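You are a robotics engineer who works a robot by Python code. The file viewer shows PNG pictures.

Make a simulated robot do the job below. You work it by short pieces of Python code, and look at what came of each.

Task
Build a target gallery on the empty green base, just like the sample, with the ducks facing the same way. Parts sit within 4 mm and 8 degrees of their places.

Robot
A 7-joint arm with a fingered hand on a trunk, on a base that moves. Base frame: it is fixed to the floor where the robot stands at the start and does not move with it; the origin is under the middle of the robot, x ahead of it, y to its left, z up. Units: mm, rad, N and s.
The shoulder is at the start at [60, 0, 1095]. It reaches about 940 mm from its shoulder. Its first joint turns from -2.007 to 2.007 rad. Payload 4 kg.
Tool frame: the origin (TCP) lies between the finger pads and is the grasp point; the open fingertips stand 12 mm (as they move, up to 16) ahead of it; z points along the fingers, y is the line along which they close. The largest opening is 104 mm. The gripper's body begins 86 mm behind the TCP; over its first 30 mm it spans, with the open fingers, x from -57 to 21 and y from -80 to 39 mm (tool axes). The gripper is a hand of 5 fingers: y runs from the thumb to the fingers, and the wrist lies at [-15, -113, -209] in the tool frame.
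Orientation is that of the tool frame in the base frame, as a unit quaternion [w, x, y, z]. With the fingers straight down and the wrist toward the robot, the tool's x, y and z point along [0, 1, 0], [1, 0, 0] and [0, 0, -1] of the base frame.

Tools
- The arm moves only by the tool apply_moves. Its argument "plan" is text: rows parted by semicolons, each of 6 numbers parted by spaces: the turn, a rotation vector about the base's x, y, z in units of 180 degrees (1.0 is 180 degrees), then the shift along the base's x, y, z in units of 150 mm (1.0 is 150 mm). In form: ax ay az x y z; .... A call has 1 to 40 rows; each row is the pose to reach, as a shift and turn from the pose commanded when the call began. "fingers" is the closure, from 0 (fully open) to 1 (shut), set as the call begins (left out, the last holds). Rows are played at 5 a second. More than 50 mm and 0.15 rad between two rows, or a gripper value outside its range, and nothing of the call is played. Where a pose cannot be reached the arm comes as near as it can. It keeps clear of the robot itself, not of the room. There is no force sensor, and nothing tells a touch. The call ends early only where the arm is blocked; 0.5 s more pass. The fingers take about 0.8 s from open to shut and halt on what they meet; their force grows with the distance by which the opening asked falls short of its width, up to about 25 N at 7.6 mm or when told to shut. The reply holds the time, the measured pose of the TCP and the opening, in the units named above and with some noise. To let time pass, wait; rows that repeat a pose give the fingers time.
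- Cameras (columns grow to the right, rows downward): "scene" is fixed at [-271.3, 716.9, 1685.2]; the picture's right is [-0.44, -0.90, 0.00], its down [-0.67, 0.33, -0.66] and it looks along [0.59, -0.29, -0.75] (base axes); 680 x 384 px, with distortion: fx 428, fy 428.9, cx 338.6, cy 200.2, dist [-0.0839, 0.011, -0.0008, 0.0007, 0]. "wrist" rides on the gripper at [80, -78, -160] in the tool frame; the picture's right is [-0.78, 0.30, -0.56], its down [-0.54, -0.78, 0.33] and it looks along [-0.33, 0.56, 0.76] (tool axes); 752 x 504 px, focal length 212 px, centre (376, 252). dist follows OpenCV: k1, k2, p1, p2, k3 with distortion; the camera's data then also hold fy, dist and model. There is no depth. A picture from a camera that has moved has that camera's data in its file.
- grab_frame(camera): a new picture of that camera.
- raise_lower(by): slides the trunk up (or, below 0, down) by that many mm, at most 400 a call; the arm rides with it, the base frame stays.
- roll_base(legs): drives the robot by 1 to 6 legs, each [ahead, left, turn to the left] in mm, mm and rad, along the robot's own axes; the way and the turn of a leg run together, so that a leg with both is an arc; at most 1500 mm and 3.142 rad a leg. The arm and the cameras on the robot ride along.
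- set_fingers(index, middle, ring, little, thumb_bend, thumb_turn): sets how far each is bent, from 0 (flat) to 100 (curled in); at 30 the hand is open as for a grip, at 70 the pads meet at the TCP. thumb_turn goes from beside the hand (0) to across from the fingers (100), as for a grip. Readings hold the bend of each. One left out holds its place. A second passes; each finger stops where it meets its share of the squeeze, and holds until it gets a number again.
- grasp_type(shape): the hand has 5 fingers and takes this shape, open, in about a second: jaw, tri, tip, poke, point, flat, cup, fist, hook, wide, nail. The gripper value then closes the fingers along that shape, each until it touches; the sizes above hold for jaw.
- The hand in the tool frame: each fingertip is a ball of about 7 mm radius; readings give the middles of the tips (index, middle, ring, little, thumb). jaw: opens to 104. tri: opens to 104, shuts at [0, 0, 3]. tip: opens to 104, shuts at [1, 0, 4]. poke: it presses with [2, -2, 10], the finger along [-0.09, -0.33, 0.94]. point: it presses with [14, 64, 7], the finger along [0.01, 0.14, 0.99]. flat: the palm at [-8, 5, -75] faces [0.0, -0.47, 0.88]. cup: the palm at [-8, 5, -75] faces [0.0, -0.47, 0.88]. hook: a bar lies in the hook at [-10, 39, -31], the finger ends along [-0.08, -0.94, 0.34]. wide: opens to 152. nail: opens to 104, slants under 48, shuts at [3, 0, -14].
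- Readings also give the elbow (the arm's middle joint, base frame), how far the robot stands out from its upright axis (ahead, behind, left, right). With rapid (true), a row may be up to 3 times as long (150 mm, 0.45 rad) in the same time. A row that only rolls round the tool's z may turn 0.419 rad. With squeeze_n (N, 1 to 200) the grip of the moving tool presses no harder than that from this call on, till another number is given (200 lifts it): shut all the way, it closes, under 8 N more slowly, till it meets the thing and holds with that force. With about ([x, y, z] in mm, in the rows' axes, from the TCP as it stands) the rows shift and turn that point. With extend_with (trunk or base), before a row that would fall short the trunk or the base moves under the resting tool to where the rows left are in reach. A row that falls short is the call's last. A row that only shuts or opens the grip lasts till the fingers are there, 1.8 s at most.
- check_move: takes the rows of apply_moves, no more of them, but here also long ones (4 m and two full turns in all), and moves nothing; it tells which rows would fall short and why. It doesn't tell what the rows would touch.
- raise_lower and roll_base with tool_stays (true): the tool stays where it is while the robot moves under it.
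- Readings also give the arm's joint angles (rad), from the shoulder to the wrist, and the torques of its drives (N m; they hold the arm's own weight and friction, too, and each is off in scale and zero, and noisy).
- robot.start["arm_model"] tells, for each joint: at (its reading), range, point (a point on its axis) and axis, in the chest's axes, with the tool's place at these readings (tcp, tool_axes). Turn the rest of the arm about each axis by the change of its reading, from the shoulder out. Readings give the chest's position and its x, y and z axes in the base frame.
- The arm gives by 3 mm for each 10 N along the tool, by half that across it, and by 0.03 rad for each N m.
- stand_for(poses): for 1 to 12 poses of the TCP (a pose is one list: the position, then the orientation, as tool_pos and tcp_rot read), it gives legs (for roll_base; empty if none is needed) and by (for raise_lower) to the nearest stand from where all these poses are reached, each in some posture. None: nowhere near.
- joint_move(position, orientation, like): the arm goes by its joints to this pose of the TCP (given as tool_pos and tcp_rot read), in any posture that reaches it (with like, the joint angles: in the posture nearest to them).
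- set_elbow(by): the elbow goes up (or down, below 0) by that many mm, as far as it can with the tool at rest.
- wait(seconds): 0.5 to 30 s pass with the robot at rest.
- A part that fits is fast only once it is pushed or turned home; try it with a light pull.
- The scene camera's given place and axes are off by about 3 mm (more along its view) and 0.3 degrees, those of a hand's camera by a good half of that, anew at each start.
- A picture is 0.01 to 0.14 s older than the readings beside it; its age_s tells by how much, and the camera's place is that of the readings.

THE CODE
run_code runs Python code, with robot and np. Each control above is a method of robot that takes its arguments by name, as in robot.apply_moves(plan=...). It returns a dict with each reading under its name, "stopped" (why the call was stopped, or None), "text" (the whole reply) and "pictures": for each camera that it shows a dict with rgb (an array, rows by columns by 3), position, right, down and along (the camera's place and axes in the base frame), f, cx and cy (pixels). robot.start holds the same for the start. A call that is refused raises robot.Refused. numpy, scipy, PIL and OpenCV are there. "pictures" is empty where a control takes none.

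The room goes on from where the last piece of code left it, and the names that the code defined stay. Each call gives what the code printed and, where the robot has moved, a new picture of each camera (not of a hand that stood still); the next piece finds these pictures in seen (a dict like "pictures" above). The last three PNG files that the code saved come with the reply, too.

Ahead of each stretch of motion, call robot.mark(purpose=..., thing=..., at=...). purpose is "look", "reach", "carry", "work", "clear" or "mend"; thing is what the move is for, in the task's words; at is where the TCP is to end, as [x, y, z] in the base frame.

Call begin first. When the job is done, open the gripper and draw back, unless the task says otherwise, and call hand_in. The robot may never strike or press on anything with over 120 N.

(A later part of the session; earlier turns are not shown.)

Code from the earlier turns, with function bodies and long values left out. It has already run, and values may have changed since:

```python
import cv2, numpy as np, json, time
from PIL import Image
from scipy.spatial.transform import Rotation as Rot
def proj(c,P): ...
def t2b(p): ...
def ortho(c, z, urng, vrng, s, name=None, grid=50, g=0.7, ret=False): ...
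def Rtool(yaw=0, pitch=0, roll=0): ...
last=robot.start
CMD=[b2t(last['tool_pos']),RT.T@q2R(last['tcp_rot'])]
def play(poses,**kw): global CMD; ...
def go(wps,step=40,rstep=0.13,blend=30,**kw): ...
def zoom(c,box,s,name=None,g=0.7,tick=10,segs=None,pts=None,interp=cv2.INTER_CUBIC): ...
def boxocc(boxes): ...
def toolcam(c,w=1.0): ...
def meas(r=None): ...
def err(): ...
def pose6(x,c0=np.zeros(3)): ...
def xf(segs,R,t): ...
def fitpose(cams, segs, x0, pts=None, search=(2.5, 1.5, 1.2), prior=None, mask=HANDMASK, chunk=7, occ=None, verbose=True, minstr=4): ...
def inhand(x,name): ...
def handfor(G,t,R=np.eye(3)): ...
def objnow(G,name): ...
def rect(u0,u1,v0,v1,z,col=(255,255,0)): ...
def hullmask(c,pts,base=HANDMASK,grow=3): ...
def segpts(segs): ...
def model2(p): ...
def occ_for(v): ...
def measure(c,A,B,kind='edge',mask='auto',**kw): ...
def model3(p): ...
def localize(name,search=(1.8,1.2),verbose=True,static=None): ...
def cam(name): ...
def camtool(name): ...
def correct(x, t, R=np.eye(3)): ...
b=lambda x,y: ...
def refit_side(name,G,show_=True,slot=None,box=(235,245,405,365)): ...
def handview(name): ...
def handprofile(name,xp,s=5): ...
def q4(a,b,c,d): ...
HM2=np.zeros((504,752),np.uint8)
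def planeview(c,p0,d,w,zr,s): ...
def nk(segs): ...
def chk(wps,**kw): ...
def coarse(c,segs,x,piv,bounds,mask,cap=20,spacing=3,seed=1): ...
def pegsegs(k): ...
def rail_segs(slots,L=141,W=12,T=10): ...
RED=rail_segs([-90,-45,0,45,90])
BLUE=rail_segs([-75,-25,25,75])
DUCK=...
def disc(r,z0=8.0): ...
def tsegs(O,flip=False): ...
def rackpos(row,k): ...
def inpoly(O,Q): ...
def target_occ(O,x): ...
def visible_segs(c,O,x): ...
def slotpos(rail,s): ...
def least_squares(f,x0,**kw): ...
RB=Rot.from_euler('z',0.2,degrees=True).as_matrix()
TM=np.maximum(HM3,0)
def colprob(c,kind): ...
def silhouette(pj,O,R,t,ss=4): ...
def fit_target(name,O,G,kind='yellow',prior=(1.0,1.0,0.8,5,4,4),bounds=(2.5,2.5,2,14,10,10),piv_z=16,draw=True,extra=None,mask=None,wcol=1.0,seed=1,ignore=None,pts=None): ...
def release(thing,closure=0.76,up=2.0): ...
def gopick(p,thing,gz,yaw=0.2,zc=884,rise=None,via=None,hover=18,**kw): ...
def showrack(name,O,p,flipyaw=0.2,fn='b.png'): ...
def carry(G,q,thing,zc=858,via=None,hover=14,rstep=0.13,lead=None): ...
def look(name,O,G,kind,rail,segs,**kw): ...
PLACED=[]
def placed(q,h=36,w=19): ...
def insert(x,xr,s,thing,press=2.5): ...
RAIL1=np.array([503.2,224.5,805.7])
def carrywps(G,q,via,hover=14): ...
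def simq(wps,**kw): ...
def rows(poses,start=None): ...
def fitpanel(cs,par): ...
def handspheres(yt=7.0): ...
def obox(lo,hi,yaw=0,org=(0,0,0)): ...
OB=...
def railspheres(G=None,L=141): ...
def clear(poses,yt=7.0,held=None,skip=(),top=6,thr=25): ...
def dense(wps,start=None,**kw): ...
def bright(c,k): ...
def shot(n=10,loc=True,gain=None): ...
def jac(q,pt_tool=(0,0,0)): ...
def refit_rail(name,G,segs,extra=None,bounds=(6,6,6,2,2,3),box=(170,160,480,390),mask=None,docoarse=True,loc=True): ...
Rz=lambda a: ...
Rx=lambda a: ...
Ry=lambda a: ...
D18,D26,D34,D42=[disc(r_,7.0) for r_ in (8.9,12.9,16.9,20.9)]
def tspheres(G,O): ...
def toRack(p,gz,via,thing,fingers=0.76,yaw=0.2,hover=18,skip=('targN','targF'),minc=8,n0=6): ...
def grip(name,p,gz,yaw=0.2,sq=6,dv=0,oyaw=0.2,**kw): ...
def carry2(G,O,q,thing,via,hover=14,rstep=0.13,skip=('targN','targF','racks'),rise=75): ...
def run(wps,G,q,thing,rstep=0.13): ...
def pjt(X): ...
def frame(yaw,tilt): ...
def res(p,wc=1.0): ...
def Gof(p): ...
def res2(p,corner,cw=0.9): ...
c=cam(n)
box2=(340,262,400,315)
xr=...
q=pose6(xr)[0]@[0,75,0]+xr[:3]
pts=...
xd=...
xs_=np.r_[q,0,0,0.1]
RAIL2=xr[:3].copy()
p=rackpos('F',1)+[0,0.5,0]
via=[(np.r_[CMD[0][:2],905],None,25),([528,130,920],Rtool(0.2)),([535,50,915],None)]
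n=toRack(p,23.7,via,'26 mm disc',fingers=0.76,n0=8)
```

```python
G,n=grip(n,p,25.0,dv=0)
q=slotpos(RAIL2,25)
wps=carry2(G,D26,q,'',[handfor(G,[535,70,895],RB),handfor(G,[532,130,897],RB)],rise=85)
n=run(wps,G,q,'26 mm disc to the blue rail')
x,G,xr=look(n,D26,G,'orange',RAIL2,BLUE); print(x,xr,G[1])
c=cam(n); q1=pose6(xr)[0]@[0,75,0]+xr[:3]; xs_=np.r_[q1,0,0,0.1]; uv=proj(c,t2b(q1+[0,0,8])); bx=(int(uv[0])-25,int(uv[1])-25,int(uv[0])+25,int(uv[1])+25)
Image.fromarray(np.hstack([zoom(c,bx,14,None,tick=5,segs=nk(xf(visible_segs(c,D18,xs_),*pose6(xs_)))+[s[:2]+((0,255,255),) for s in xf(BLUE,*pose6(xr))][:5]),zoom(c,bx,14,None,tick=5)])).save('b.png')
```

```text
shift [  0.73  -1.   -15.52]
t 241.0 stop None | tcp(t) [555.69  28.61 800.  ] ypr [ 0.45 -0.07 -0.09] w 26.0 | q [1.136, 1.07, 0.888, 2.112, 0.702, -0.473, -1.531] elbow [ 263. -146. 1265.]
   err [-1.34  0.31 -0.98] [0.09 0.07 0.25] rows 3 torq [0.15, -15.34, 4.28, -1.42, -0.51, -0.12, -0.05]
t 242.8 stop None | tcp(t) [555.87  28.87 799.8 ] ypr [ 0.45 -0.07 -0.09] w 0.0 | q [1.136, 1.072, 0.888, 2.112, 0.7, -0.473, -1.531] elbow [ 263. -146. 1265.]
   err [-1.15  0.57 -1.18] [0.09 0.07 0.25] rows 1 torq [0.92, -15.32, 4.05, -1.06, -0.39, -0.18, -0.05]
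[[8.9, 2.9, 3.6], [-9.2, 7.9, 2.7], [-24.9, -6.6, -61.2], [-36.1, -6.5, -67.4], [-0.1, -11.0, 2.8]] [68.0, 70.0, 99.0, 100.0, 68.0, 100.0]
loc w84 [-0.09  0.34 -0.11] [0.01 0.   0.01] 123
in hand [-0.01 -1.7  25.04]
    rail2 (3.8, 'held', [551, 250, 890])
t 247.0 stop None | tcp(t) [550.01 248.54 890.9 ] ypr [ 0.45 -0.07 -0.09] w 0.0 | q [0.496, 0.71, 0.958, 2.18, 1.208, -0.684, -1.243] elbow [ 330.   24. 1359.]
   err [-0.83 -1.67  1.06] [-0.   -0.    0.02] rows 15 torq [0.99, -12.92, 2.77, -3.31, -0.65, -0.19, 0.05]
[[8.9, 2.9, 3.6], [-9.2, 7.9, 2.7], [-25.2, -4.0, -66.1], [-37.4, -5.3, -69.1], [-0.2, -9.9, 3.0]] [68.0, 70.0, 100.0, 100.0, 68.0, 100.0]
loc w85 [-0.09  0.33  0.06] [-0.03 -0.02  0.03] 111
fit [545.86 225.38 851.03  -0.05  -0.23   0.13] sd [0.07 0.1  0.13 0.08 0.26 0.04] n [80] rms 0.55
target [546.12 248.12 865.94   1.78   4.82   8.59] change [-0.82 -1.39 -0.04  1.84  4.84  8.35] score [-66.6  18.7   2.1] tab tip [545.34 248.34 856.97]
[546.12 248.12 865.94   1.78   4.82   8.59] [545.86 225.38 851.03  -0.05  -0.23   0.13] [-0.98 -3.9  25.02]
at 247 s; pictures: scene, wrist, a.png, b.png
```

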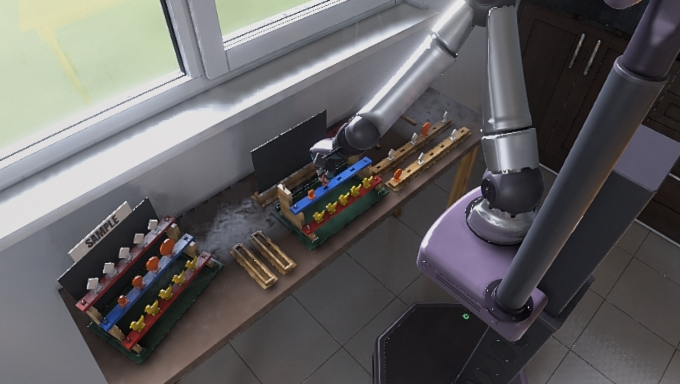

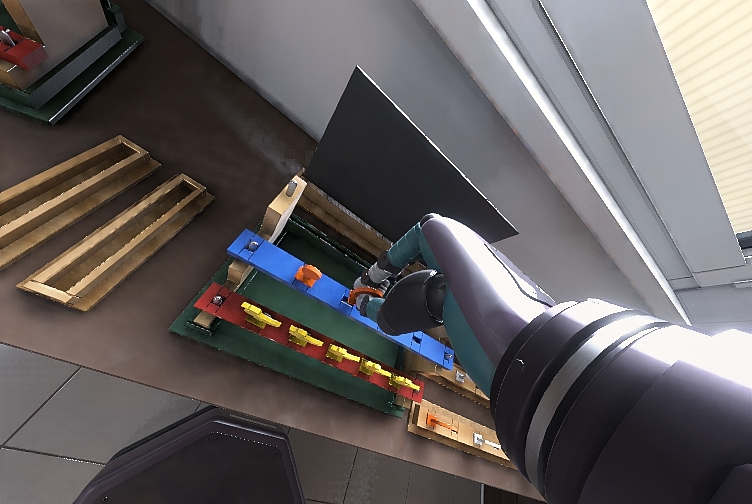

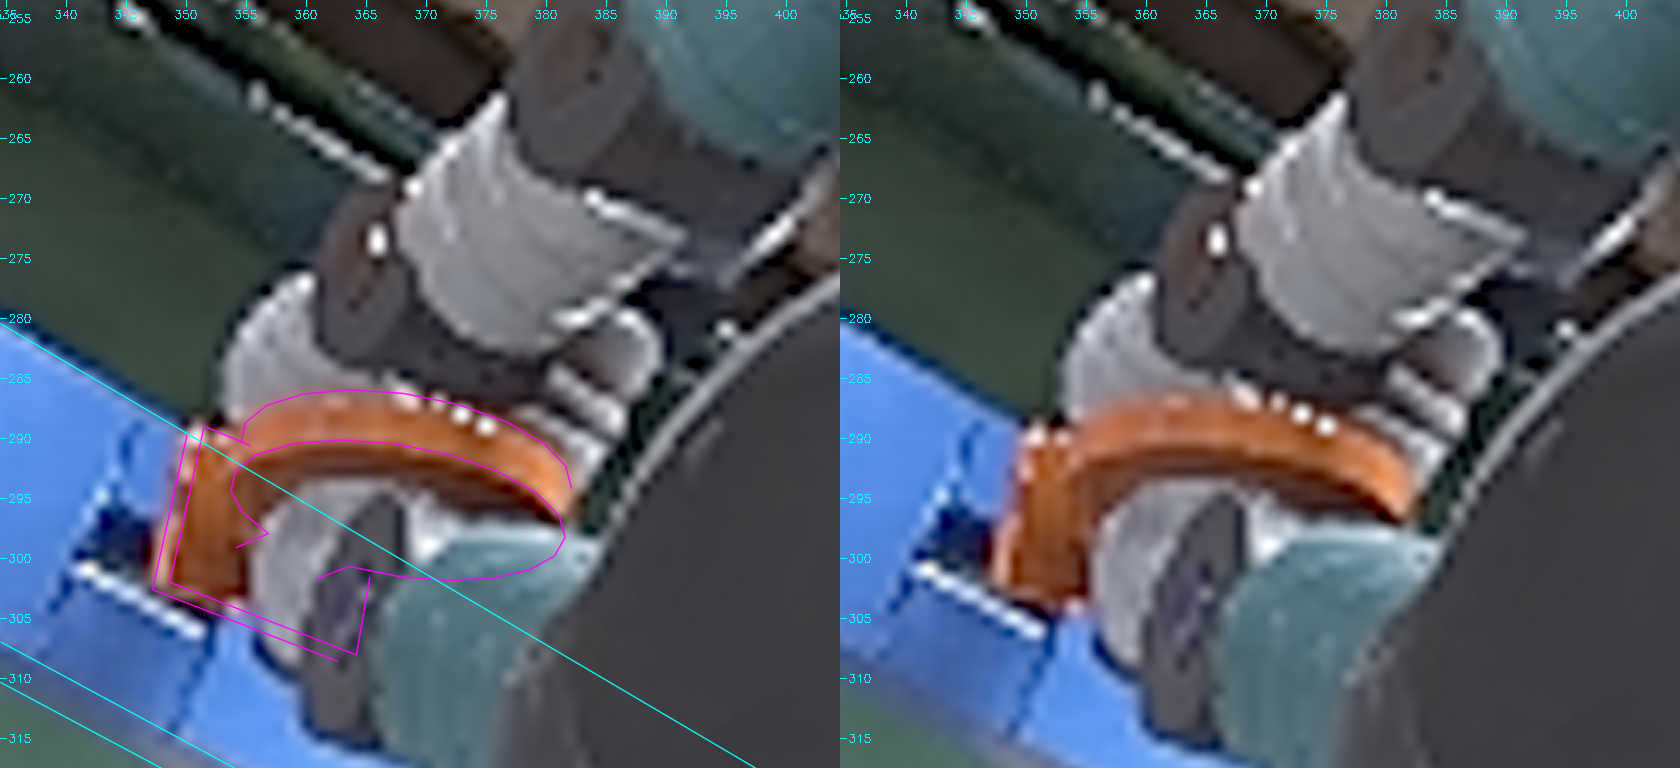

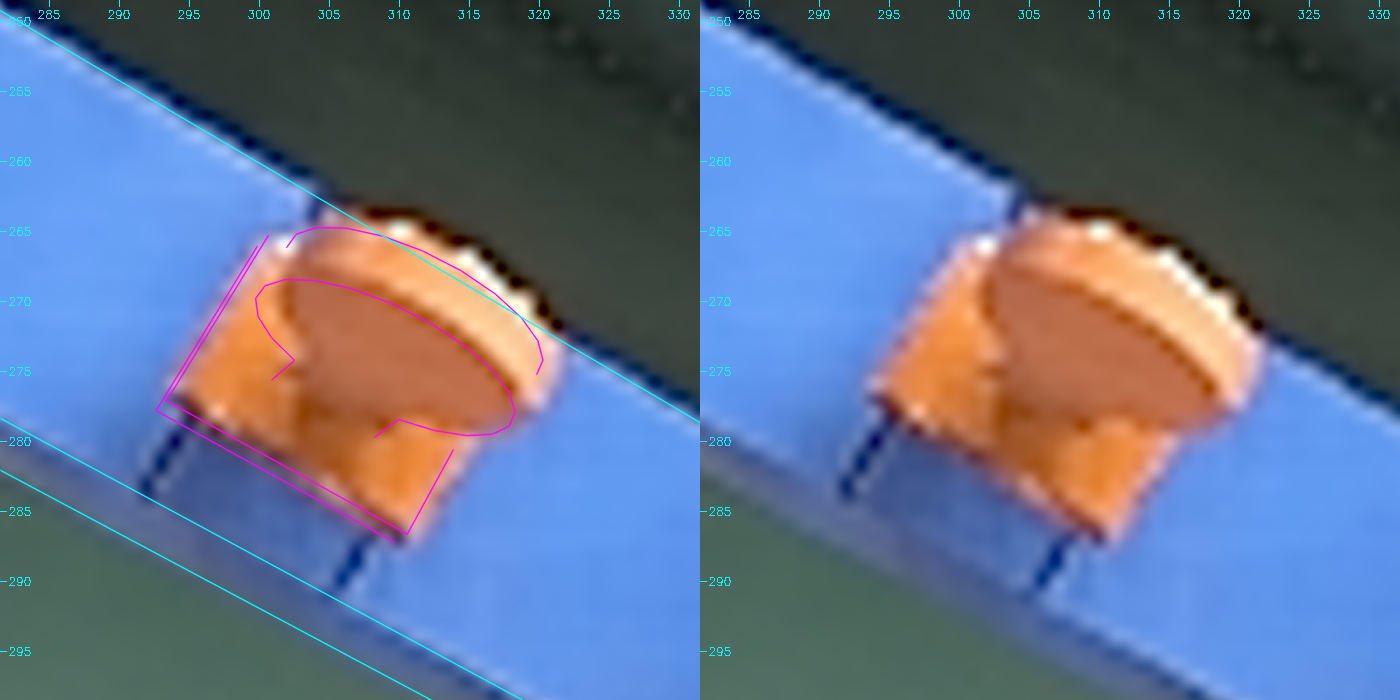

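```python
x[3]-=0.5; x[5]+=1.0; G=inhand(x,n); n=insert(x,xr,25,'26 mm disc into its slot')
x,G,xr=look(n,D26,G,'orange',RAIL2,BLUE); print(x,xr,G[1])
```

```text
slot [545.8  250.38 851.01] tab off [-0.45 -2.12  5.96]
t 249.4 stop None | tcp(t) [548.97 251.67 875.6 ] ypr [-8.81  4.64  0.97] w 0.0 | q [0.368, 0.782, 0.915, 2.201, 1.103, -0.92, -0.965] elbow [ 360.   43. 1343.]
   err [ 0.14 -0.7   3.71] [-0.13  0.21  0.11] rows 10 torq [-0.5, -11.68, 2.42, -2.32, -0.33, -0.02, 0.03]
[[8.9, 2.9, 3.6], [-9.2, 7.9, 2.7], [-25.2, -4.0, -66.1], [-37.4, -5.3, -69.1], [-0.2, -9.9, 3.0]] [68.0, 70.0, 100.0, 100.0, 68.0, 100.0]
loc w86 [-0.23  0.36  0.11] [0.01 0.02 0.01] 99
fit [545.93 225.99 850.88   0.04  -0.1    0.13] sd [0.11 0.09 0.14 0.09 0.26 0.06] n [63] rms 0.45
target [546.32 250.66 850.74   0.7    2.16   2.17] change [ 0.37 -0.51  0.22  0.76  1.95  1.9 ] score [-60.9  16.9   0.2] tab tip [545.98 250.76 841.74]
[546.32 250.66 850.74   0.7    2.16   2.17] [545.93 225.99 850.88   0.04  -0.1    0.13] [-1.31 -4.01 24.79]
at 249 s; pictures: scene, wrist, a.png
```

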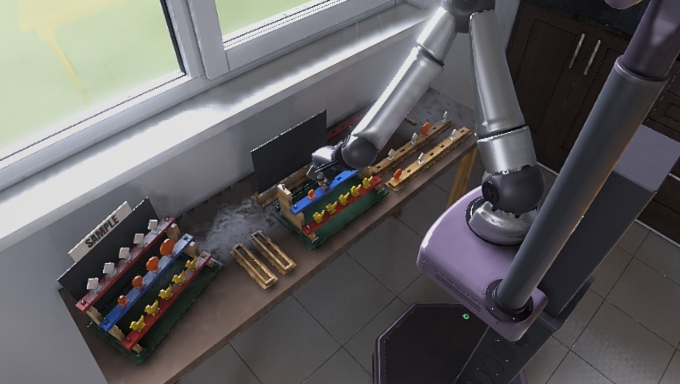

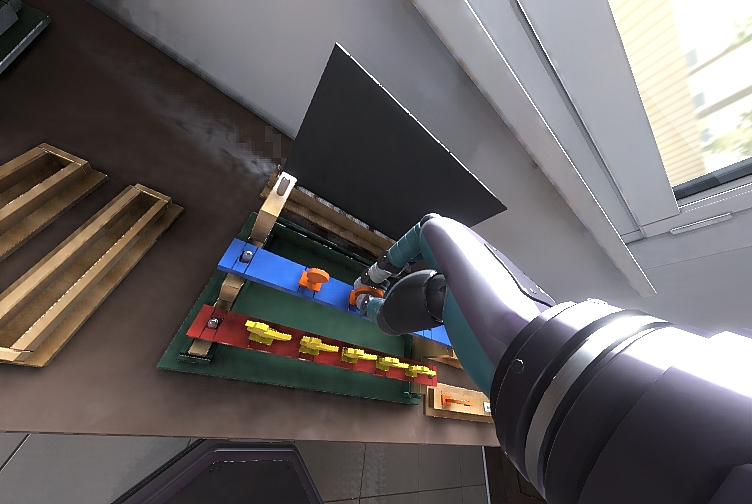

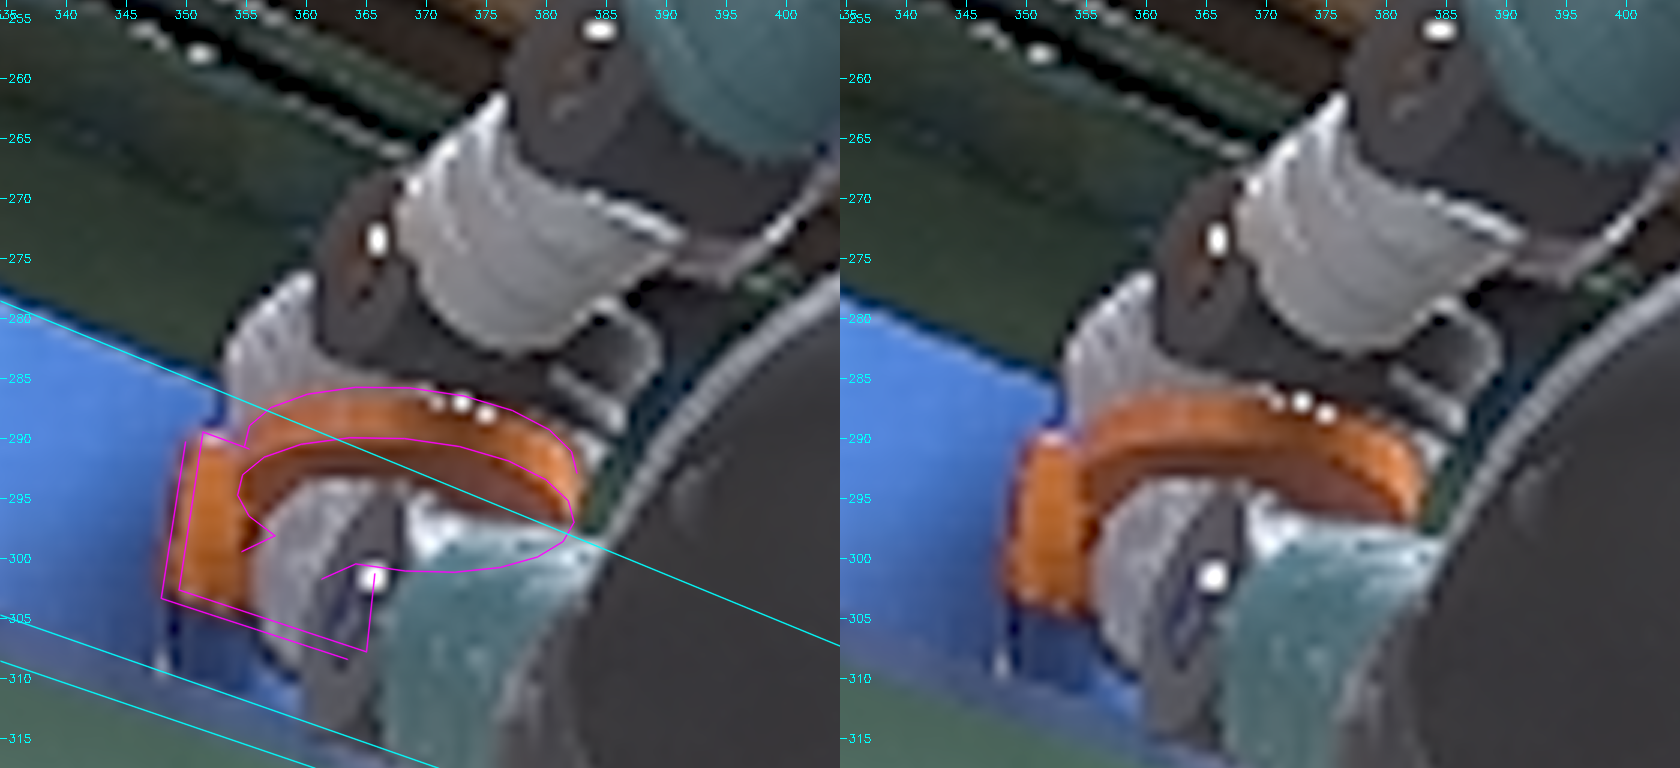

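```python
def relfit(names,O,rail,segs,s,masks=None,draw='a.png',z0=0.5):
    data=[]
    for nm in names:
        c=cam(nm); xr=fitpose([c],segs,np.r_[rail,0,0,0.15],search=(2.5,1.2,1.0),prior=[2,2,0.15,0.1,0.3,0.2],minstr=2.5,mask=TM,occ=boxocc(PLACED),verbose=False)
        data.append((c,pose6(xr)))
    def wp(d,Rr,tr):
        R,t=pose6(np.r_[d[0],s+d[1],d[2],d[3:]]); return Rr@R,Rr@t+tr
    d=np.array([0.3,0,z0,0,0,0.])
    for sr in (2.0,1.3,1.0):
        M=[]
        for c,(Rr,tr) in data:
            R,t=wp(d,Rr,tr); xx=np.r_[t,np.degrees(Rot.from_matrix(R).as_rotvec())]
            for a,b,k in visible_segs(c,O,xx):
                A=R@a+t;B=R@b+t; ua,ub=proj(c,t2b(A)),proj(c,t2b(B)); e=ub-ua; L=np.linalg.norm(e)
                if L<1.0: continue
                e/=L; nn=np.array([-e[1],e[0]]); m=(ua+ub)/2
                if HM2[int(m[1]),int(m[0])] and nm!='w82' and False: continue
                ss=np.arange(-sr-0.5,sr+0.51,0.25); pts_=np.array([[m+nn*s_+e*w_ for s_ in ss] for w_ in (-L/4,0,L/4)],np.float32)
                pr=cv2.remap(c['f32'].astype(np.float32),pts_[...,0],pts_[...,1],cv2.INTER_CUBIC).mean(0); g=np.linalg.norm(pr[4:]-pr[:-4],axis=1); i=g.argmax()
                if g[i]>18 and 0<i<len(g)-1: M.append((c,Rr,tr,(a+b)/2,m+nn*ss[i+2],nn))
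        def f(d):
            out=[]
            for c,Rr,tr,p_,q_,nn in M:
                R,t=wp(d,Rr,tr); e=((proj(c,t2b(R@p_+t))-q_)@nn)/0.4; out.append(np.sign(e)*np.sqrt(2*np.log1p(e*e/2)))
            return np.r_[out,d/[1.5,1.5,4,3,3,3]]
        so=least_squares(f,d); d=so.x
    print('rel',d.round(2),'sd',np.sqrt(np.diag(np.linalg.inv(so.jac.T@so.jac))).round(2),len(M))
    ims=[]
    for c,(Rr,tr) in data:
        R,t=wp(d,Rr,tr); xx=np.r_[t,np.degrees(Rot.from_matrix(R).as_rotvec())]; uv=proj(c,t2b(t+[0,0,O[:,1].max()/2])); bx=(int(uv[0])-24,int(uv[1])-24,int(uv[0])+24,int(uv[1])+24)
        ims.append(zoom(c,bx,10,None,tick=10,segs=nk(xf(visible_segs(c,O,xx),R,t))))
    if draw: Image.fromarray(np.hstack(ims)).save(draw)
    return d
d=relfit(['w82','w85','w86'],D18,RAIL2,BLUE,75)
d=relfit(['w85','w86'],D18,RAIL2,BLUE,75,draw=None)
d=relfit(['w82'],D18,RAIL2,BLUE,75,draw=None)
d=relfit(['w63','w69','w71','w47','w46'],DUCK,RAIL1,RED,90,draw='b.png')
```

```text
rel [ 0.04 -0.08  1.81  0.85  0.67 -2.39] sd [0.17 0.14 0.29 0.55 0.4  0.56] 112
rel [ 0.04 -0.12  2.14  0.64  0.26 -2.6 ] sd [0.3  0.21 0.79 0.7  0.47 0.62] 77
rel [-0.85  0.12  2.61  0.23  1.14 -1.96] sd [0.89 0.3  1.32 0.95 1.06 1.2 ] 41
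rel [ 0.27 -0.04  0.07  0.38  0.29 -3.06] sd [0.06 0.13 0.14 0.31 0.13 0.17] 181
at 249 s; pictures: a.png
```

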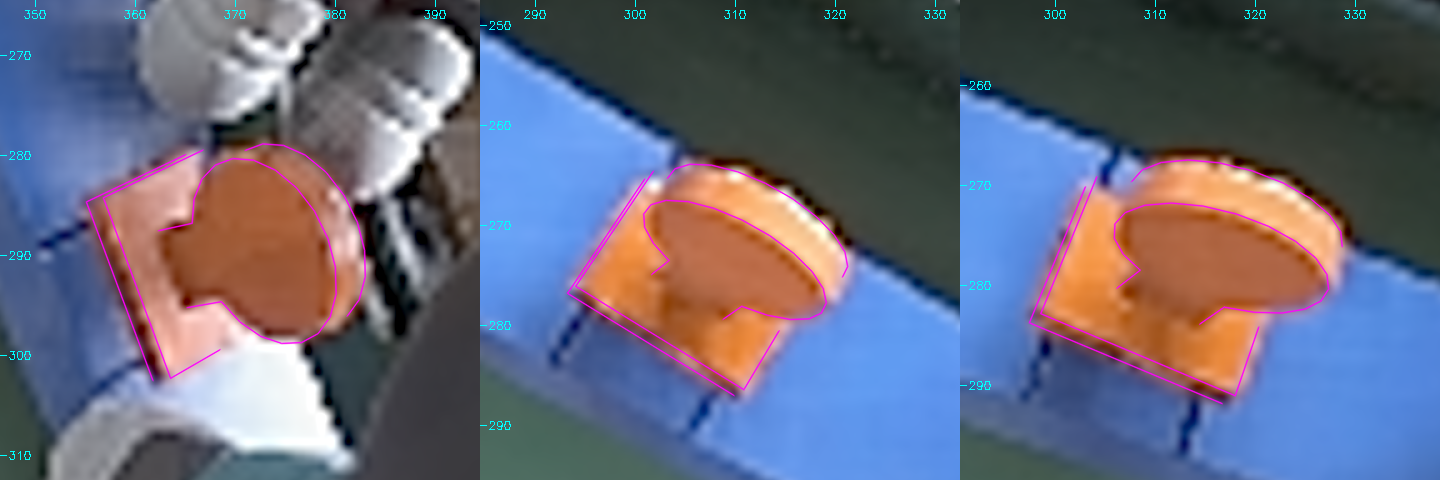

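```python
RAIL2=np.array([545.9,225.7,850.85])
q=slotpos(RAIL2,25); placed(q,h=34,w=14); OB['d2']=obox(q+[-3,-13,0],q+[3,13,34])
release('26 mm disc')
q1=slotpos(RAIL2,75); Pp=q1+[19.3+1.0,0.6,0]
wps=[(np.r_[CMD[0][:2],903],None,16),(np.r_[Pp[:2],903],Rtool(0.2),22),(np.r_[Pp[:2],895],None,7)]
clear(dense(wps,blend=10)[4:],20,thr=12)
robot.mark(purpose='work',thing='smallest disc, pressed home',at=t2b(np.r_[Pp[:2],888]).tolist())
r=go(wps,blend=10); print(r['fingertips'])
n=shot(); c=cam(n); P,Rh=camtool(n); tips=[P+Rh@np.array(t) for t in last['fingertips']]; print(tips[4])
zoom(c,(325,275,395,335),14,'a.png',tick=5,segs=nk(xf(visible_segs(c,D18,np.r_[q1+[0,0,1.9],0,0,0]),RB,q1+[0,0,1.9])),pts=[tips[4]])
```

```text
t 250.3 stop None | tcp(t) [547.73 253.09 877.4 ] ypr [-8.72  4.48  0.97] w 22.7 | q [0.37, 0.775, 0.918, 2.201, 1.112, -0.915, -0.97] elbow [ 358.   46. 1342.]
   err [-1.1   0.72  2.51] [-0.09  0.36  0.2 ] rows 2 torq [0.75, -14.44, 2.93, -2.94, -0.66, -0.57, 0.0]
    d1 (7.1, 'thumb', [566, 301, 895])
    d2 (8.9, 'thumb', [550, 255, 901])
t 252.2 stop None | tcp(t) [565.29 301.9  893.4 ] ypr [ 0.61  0.   -0.  ] w 25.4 | q [0.342, 0.773, 0.963, 2.07, 1.297, -0.778, -1.272] elbow [ 359.   50. 1348.]
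   err [-0.65  0.6  -1.6 ] [0.   0.   0.41] rows 6 torq [0.1, -14.12, 3.13, -4.01, -0.52, -0.35, -0.05]
[[8.7, 19.9, 4.2], [-8.0, 20.6, 4.2], [-24.4, -7.0, -56.2], [-37.5, -8.4, -62.4], [0.1, -21.2, 3.1]]
loc w87 [-0.23  0.1   0.05] [-0.01  0.01 -0.05] 94
[543.59 301.96 890.29]
at 252 s; pictures: scene, wrist, a.png
```

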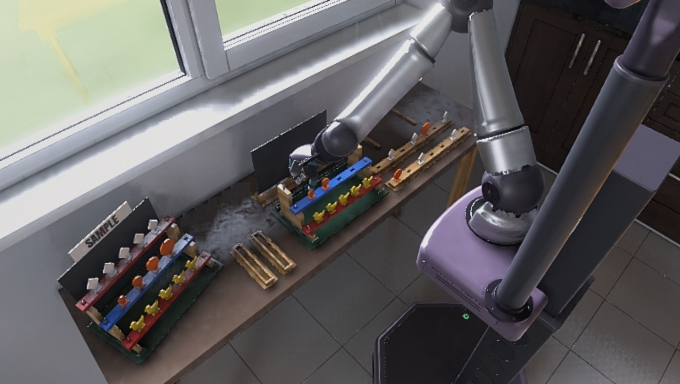

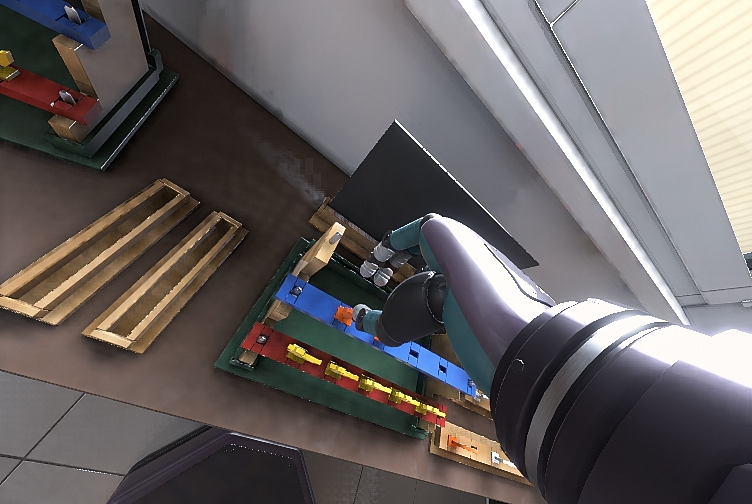

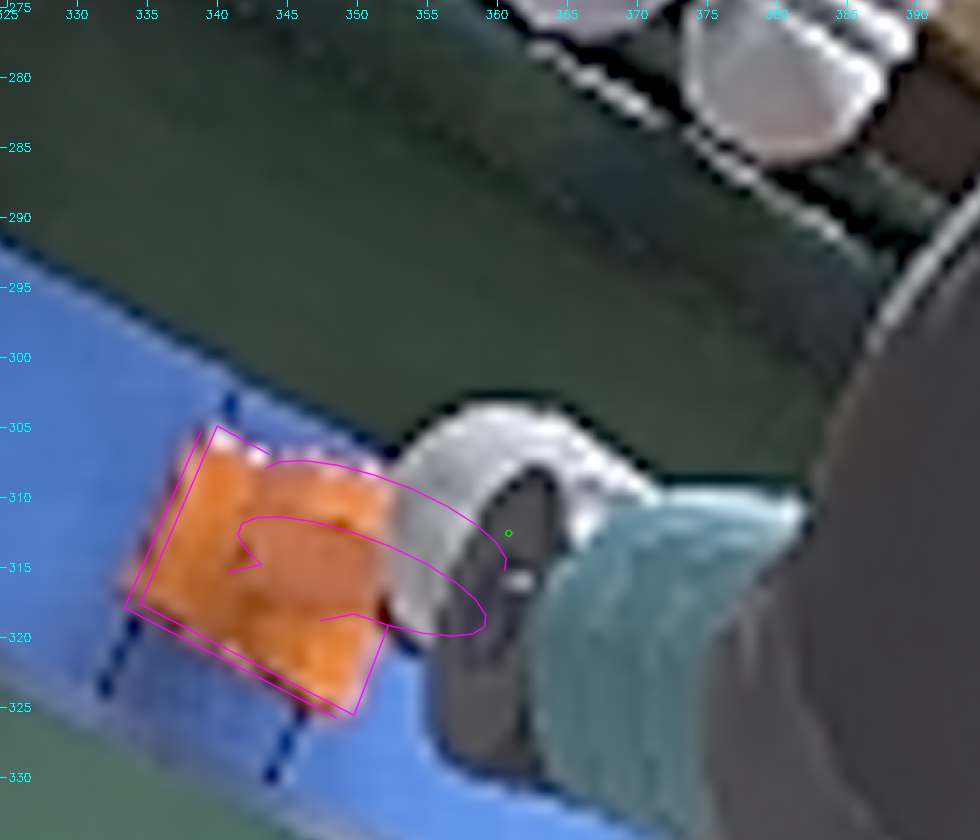

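```python
P0=CMD[0].copy()
r=play([(P0+[0.8,-1.2,-dz],CMD[1]) for dz in (2.5,5,7.5,10)]); print(r['fingertips'])
n2=shot(); c2=cam(n2)
xr=fitpose([c2],BLUE,np.r_[RAIL2,0,0,0.15],search=(2.5,1.2,1.0),prior=[2,2,0.15,0.1,0.3,0.2],minstr=2.5,mask=HM2,occ=boxocc(PLACED)); q1=pose6(xr)[0]@[0,75,0]+xr[:3]
ims=[zoom(c2,(330,285,375,330),16,None,tick=5,segs=nk(xf(visible_segs(c2,D18,np.r_[q1+[0,0,dz],0,0,-2.4]),Rz(-2.4),q1+[0,0,dz]))) for dz in (0,1.9)]
Image.fromarray(np.hstack(ims)).save('a.png')
```

```text
t 253.5 stop None | tcp(t) [565.77 301.44 888.8 ] ypr [ 0.45 -0.16 -0.02] w 25.0 | q [0.346, 0.799, 0.967, 2.063, 1.281, -0.789, -1.274] elbow [ 365.   47. 1340.]
   err [-0.96  1.34  3.8 ] [0.02 0.16 0.25] rows 4 torq [1.05, -11.34, 1.39, -2.02, -0.06, -0.02, -0.11]
[[8.7, 19.9, 4.2], [-8.0, 20.6, 4.2], [-24.4, -7.0, -56.2], [-37.5, -8.4, -62.4], [-0.6, -20.8, 3.7]]
loc w88 [-0.08  0.02 -0.  ] [-0.04  0.02  0.05] 92
fit [545.89 226.09 851.04  -0.07  -0.11   0.1 ] sd [0.07 0.11 0.13 0.08 0.27 0.04] n [72] rms 0.57
at 254 s; pictures: scene, wrist, a.png
```

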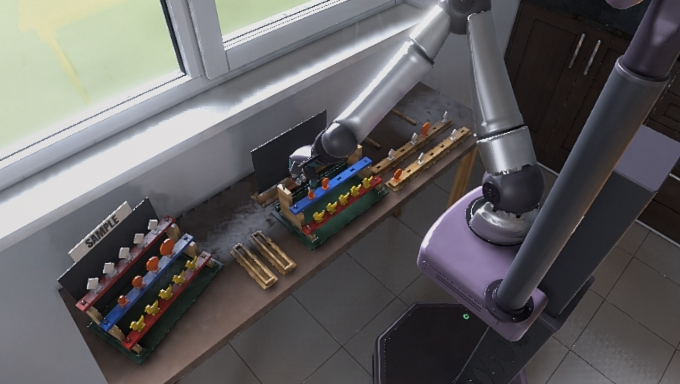

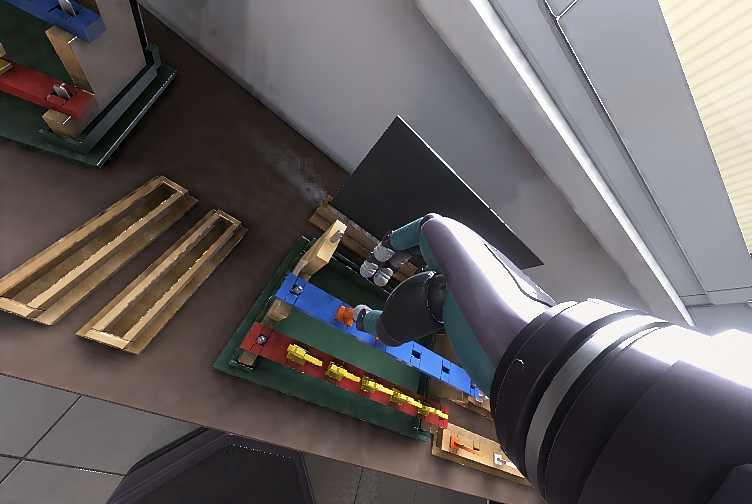

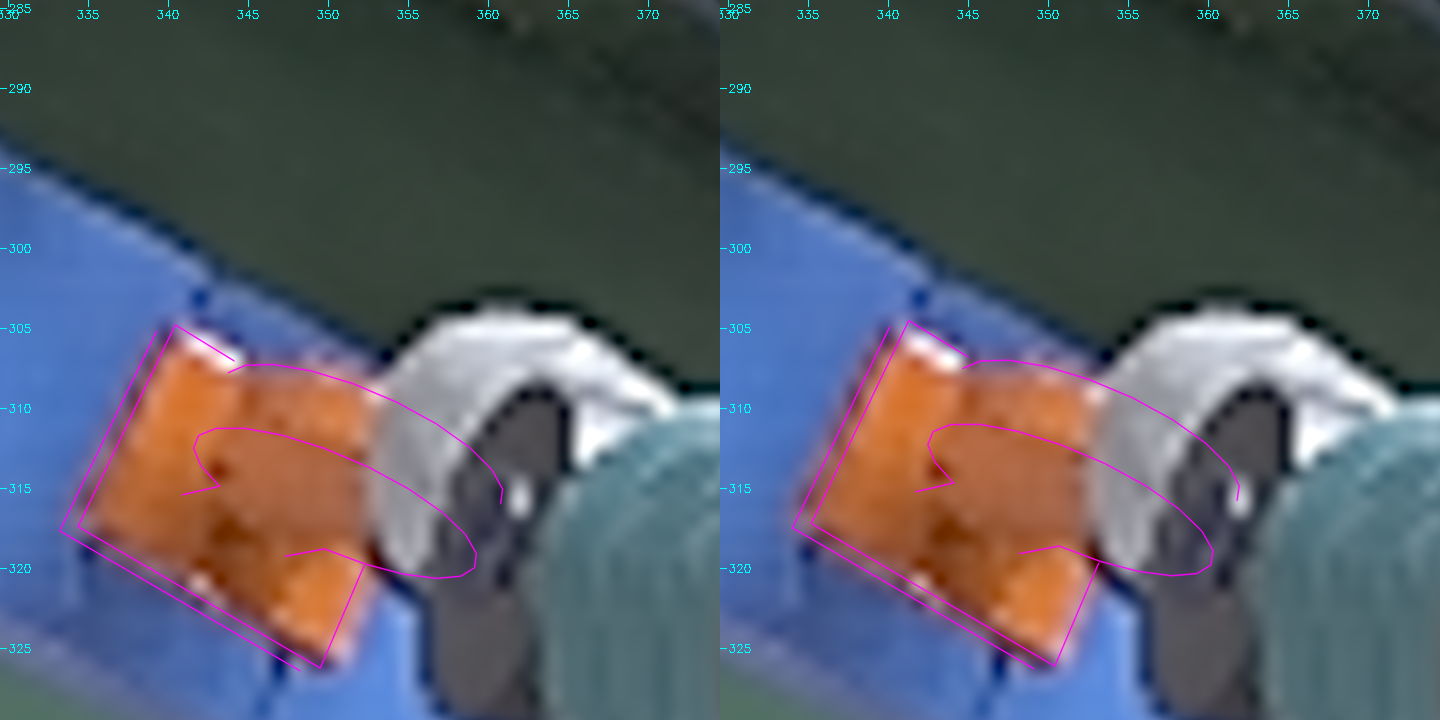

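```python
P0=CMD[0].copy()
r=play([(P0+[0,0,-dz],CMD[1]) for dz in (1.8,3.5)]); print(r['fingertips'])
n3=shot(); c3=cam(n3)
ims=[]
for nm in (n,n2,n3):
    cc=cam(nm); xr=fitpose([cc],BLUE,np.r_[RAIL2,0,0,0.15],search=(2.5,1.2,1.0),prior=[2,2,0.15,0.1,0.3,0.2],minstr=2.5,mask=HM2,occ=boxocc(PLACED)); q1=pose6(xr)[0]@[0,75,0]+xr[:3]
    ims.append(ortho(cc,q1[2]+2.7,(q1[0]-14,q1[0]+14),(q1[1]-14,q1[1]+14),18,None,grid=None,ret=True))
    im=ims[-1]; cv2.rectangle(im,(int(5*18),int(7.3*18)),(int(23*18),int(20.7*18)),(0,255,0),1)
Image.fromarray(np.hstack(ims)).save('a.png')
```

```text
t 254.5 stop None | tcp(t) [565.81 301.22 888.5 ] ypr [ 0.45 -0.16 -0.02] w 26.2 | q [0.346, 0.799, 0.965, 2.061, 1.283, -0.787, -1.276] elbow [ 365.   45. 1340.]
   err [-0.93  1.12  7.  ] [0.02 0.16 0.25] rows 2 torq [0.32, -9.75, 0.83, -1.67, -0.17, 0.11, 0.0]
[[8.7, 19.9, 4.2], [-8.0, 20.6, 4.2], [-24.4, -7.0, -56.2], [-37.5, -8.4, -62.4], [-0.3, -21.9, 3.3]]
loc w89 [-0.02 -0.02  0.09] [-0.04  0.06  0.06] 97
fit [545.66 226.   850.97  -0.04  -0.11   0.15] sd [0.07 0.13 0.13 0.08 0.27 0.04] n [74] rms 0.51
fit [545.89 226.09 851.04  -0.07  -0.11   0.1 ] sd [0.07 0.11 0.13 0.08 0.27 0.04] n [72] rms 0.57
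fit [545.95 226.22 851.05  -0.07  -0.1    0.12] sd [0.07 0.13 0.13 0.09 0.27 0.04] n [72] rms 0.64
at 255 s; pictures: scene, wrist, a.png
```

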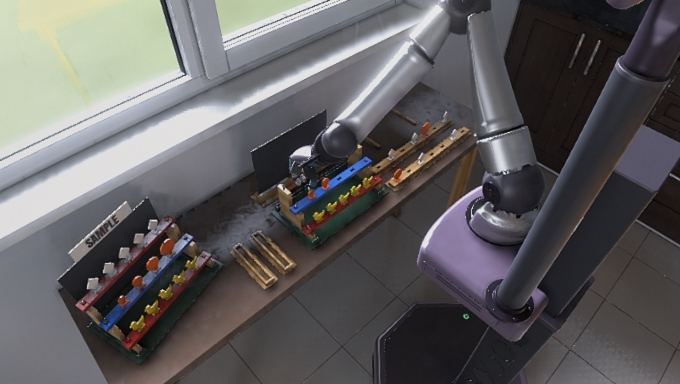

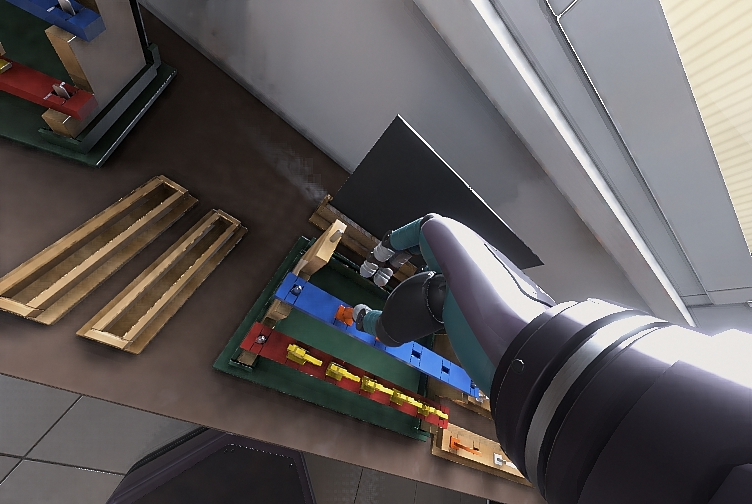

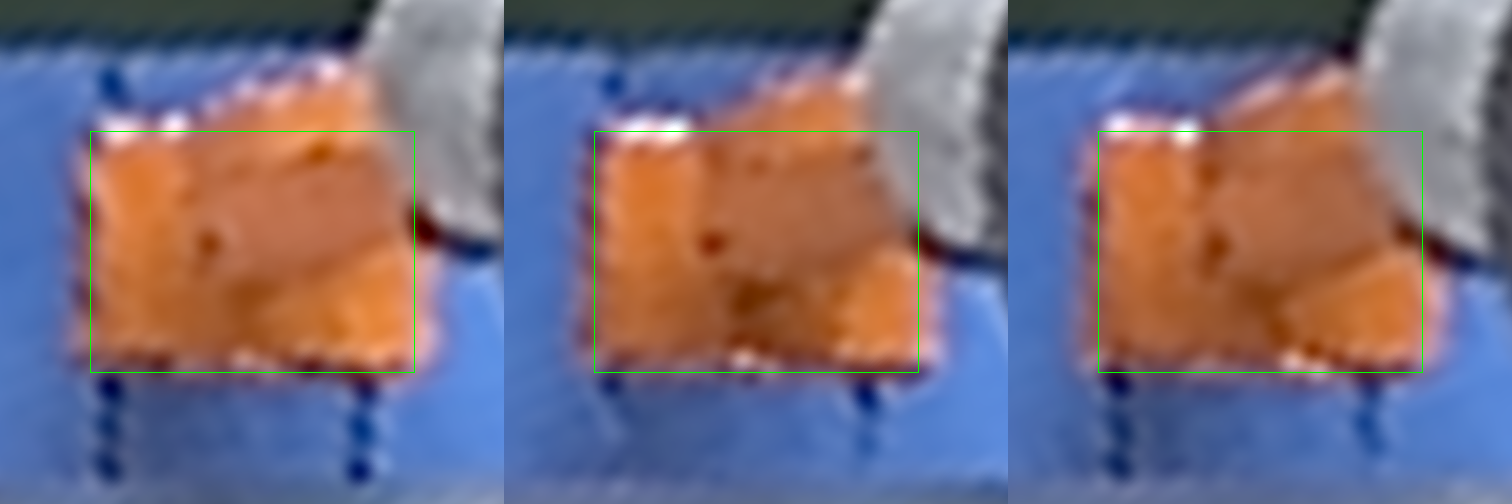

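```python
def absfit(names,O,p,z0=0.5,draw='a.png',mask=None):
    data=[cam(nm) for nm in names]; d=np.array([0,0,z0,0,0,0.]); mask=HM2 if mask is None else mask
    wp=lambda d: pose6(np.r_[p+d[:3],d[3:]])
    for sr in (2.0,1.3,1.0):
        M=[]
        for c in data:
            R,t=wp(d); xx=np.r_[t,d[3:]]
            for a,b,k in visible_segs(c,O,xx):
                A=R@a+t;B=R@b+t; ua,ub=proj(c,t2b(A)),proj(c,t2b(B)); e=ub-ua; L=np.linalg.norm(e)
                if L<1.0: continue
                e/=L; nn=np.array([-e[1],e[0]]); m=(ua+ub)/2
                if not(3<m[0]<748 and 3<m[1]<500) or mask[int(m[1]),int(m[0])]: continue
                ss=np.arange(-sr-0.5,sr+0.51,0.25); pts_=np.array([[m+nn*s_+e*w_ for s_ in ss] for w_ in (-L/4,0,L/4)],np.float32)
                pr=cv2.remap(c['f32'].astype(np.float32),pts_[...,0],pts_[...,1],cv2.INTER_CUBIC).mean(0); g=np.linalg.norm(pr[4:]-pr[:-4],axis=1); i=g.argmax()
                if g[i]>14 and 0<i<len(g)-1: M.append((c,(a+b)/2,m+nn*ss[i+2],nn))
        def f(d):
            R,t=wp(d); e=np.array([((proj(c,t2b(R@p_+t))-q_)@nn)/0.4 for c,p_,q_,nn in M]); return np.r_[np.sign(e)*np.sqrt(2*np.log1p(e*e/2)),d/[1.5,1.5,4,3,3,3]]
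        so=least_squares(f,d); d=so.x
    print('abs',d.round(2),'sd',np.sqrt(np.diag(np.linalg.inv(so.jac.T@so.jac))).round(2),len(M))
    ims=[]
    for c in data:
        R,t=wp(d); xx=np.r_[t,d[3:]]; uv=proj(c,t2b(t+[0,0,O[:,1].max()/2])); bx=(int(uv[0])-22,int(uv[1])-22,int(uv[0])+22,int(uv[1])+22)
        ims.append(zoom(c,bx,9,None,tick=10,segs=nk(xf(visible_segs(c,O,xx),R,t))))
    if draw: Image.fromarray(np.hstack(ims)).save(draw)
    return d
absfit(['w72','w32','w33','w40'],D18,rackpos('N',4)+[0,0.5,0])
absfit(['w83','w72','w26','w73'],D26,rackpos('F',1)+[0,0.5,0],draw='b.png')
absfit(['w83','w72','w26','w73'],D34,rackpos('N',1)+[0,0.5,0],draw='c.png')
```

```text
abs [-0.38 -0.18 -0.35 -0.59  0.59  0.05] sd [0.09 0.11 0.11 0.5  0.29 0.4 ] 138
abs [-0.15 -0.36  0.39  0.24  0.39  0.85] sd [0.14 0.12 0.14 0.39 0.3  0.45] 141
abs [-0.51 -1.1   1.19 -0.56  0.03  0.39] sd [0.06 0.12 0.12 0.3  0.12 0.18] 149
at 255 s; pictures: a.png, b.png, c.png
```

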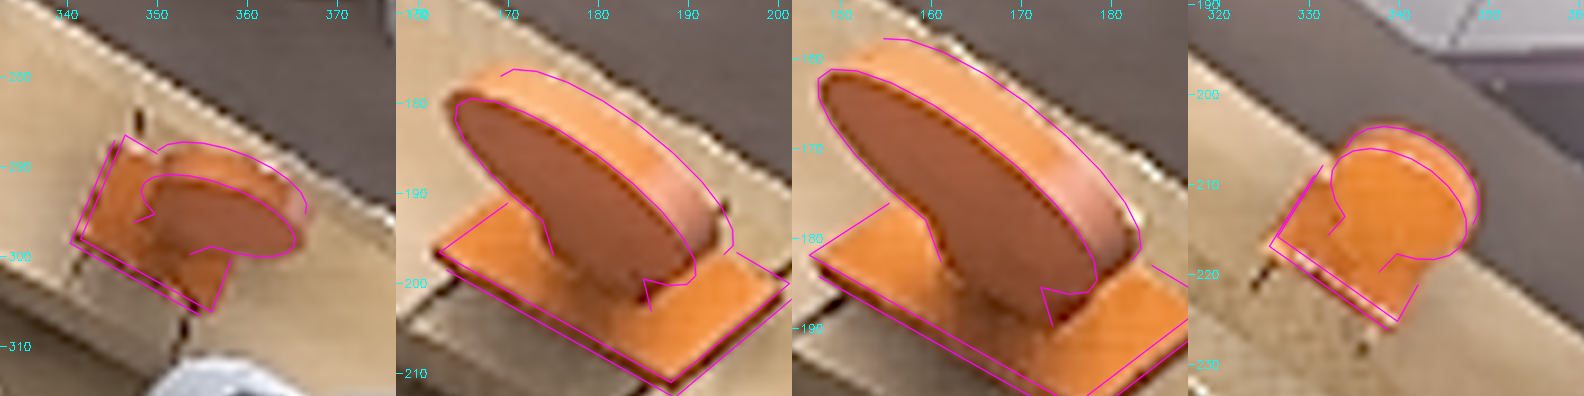

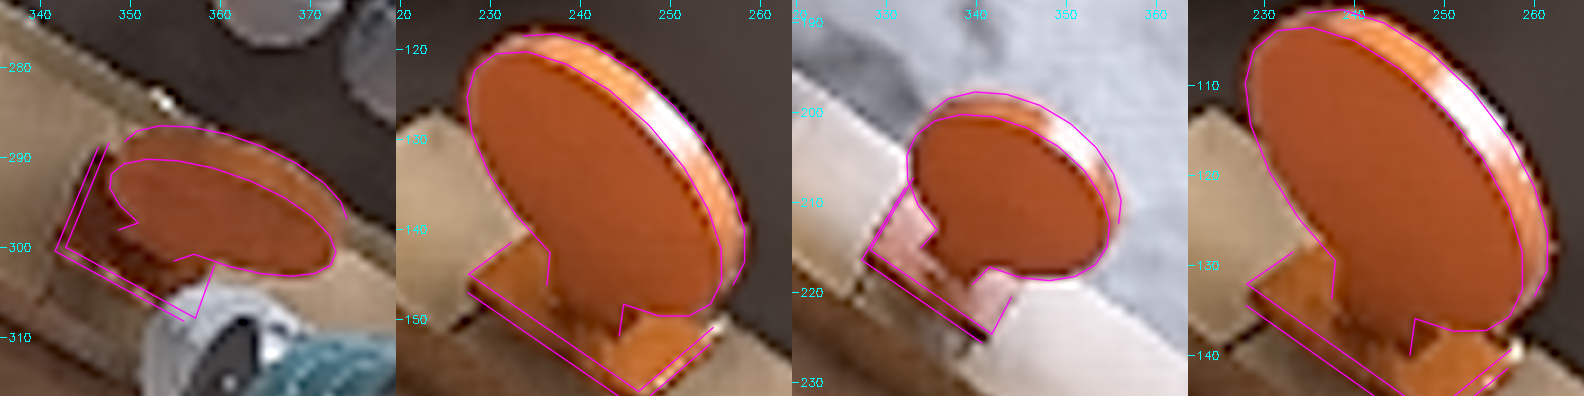

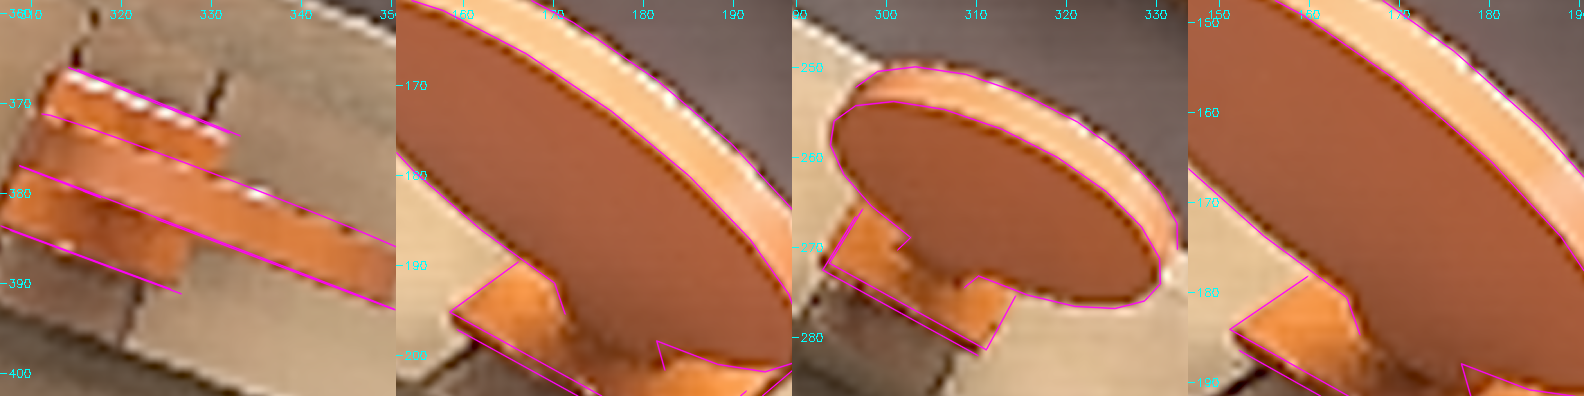

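```python
p=rackpos('N',1)+[-0.3,-0.2,0]
via=[(np.r_[CMD[0][:2],915],None,18),([530,150,920],Rtool(0.2)),([500,55,905],None)]
n=toRack(p,29,via,'34 mm disc',fingers=0.76,n0=5)
showrack(n,D34,p,0.2)
```

```text
t 257.7 stop None | tcp(t) [480.14  26.45 821.  ] ypr [ 0.45  0.09 -0.07] w 23.9 | q [1.344, 0.974, 0.942, 2.34, 0.571, -0.482, -1.452] elbow [ 195. -153. 1289.]
   err [-0.86 -2.15 -0.8 ] [ 0.07 -0.09  0.25] rows 13 torq [0.92, -12.95, 3.42, -0.9, -0.52, -0.2, -0.04]
[[8.7, 19.9, 4.2], [-8.0, 20.6, 4.2], [-24.4, -7.0, -56.2], [-37.5, -8.4, -62.4], [-0.3, -21.9, 3.3]]
loc w90 [0.58 0.26 0.5 ] [-0.04  0.09  0.04] 148
at 258 s; pictures: scene, wrist, b.png
```

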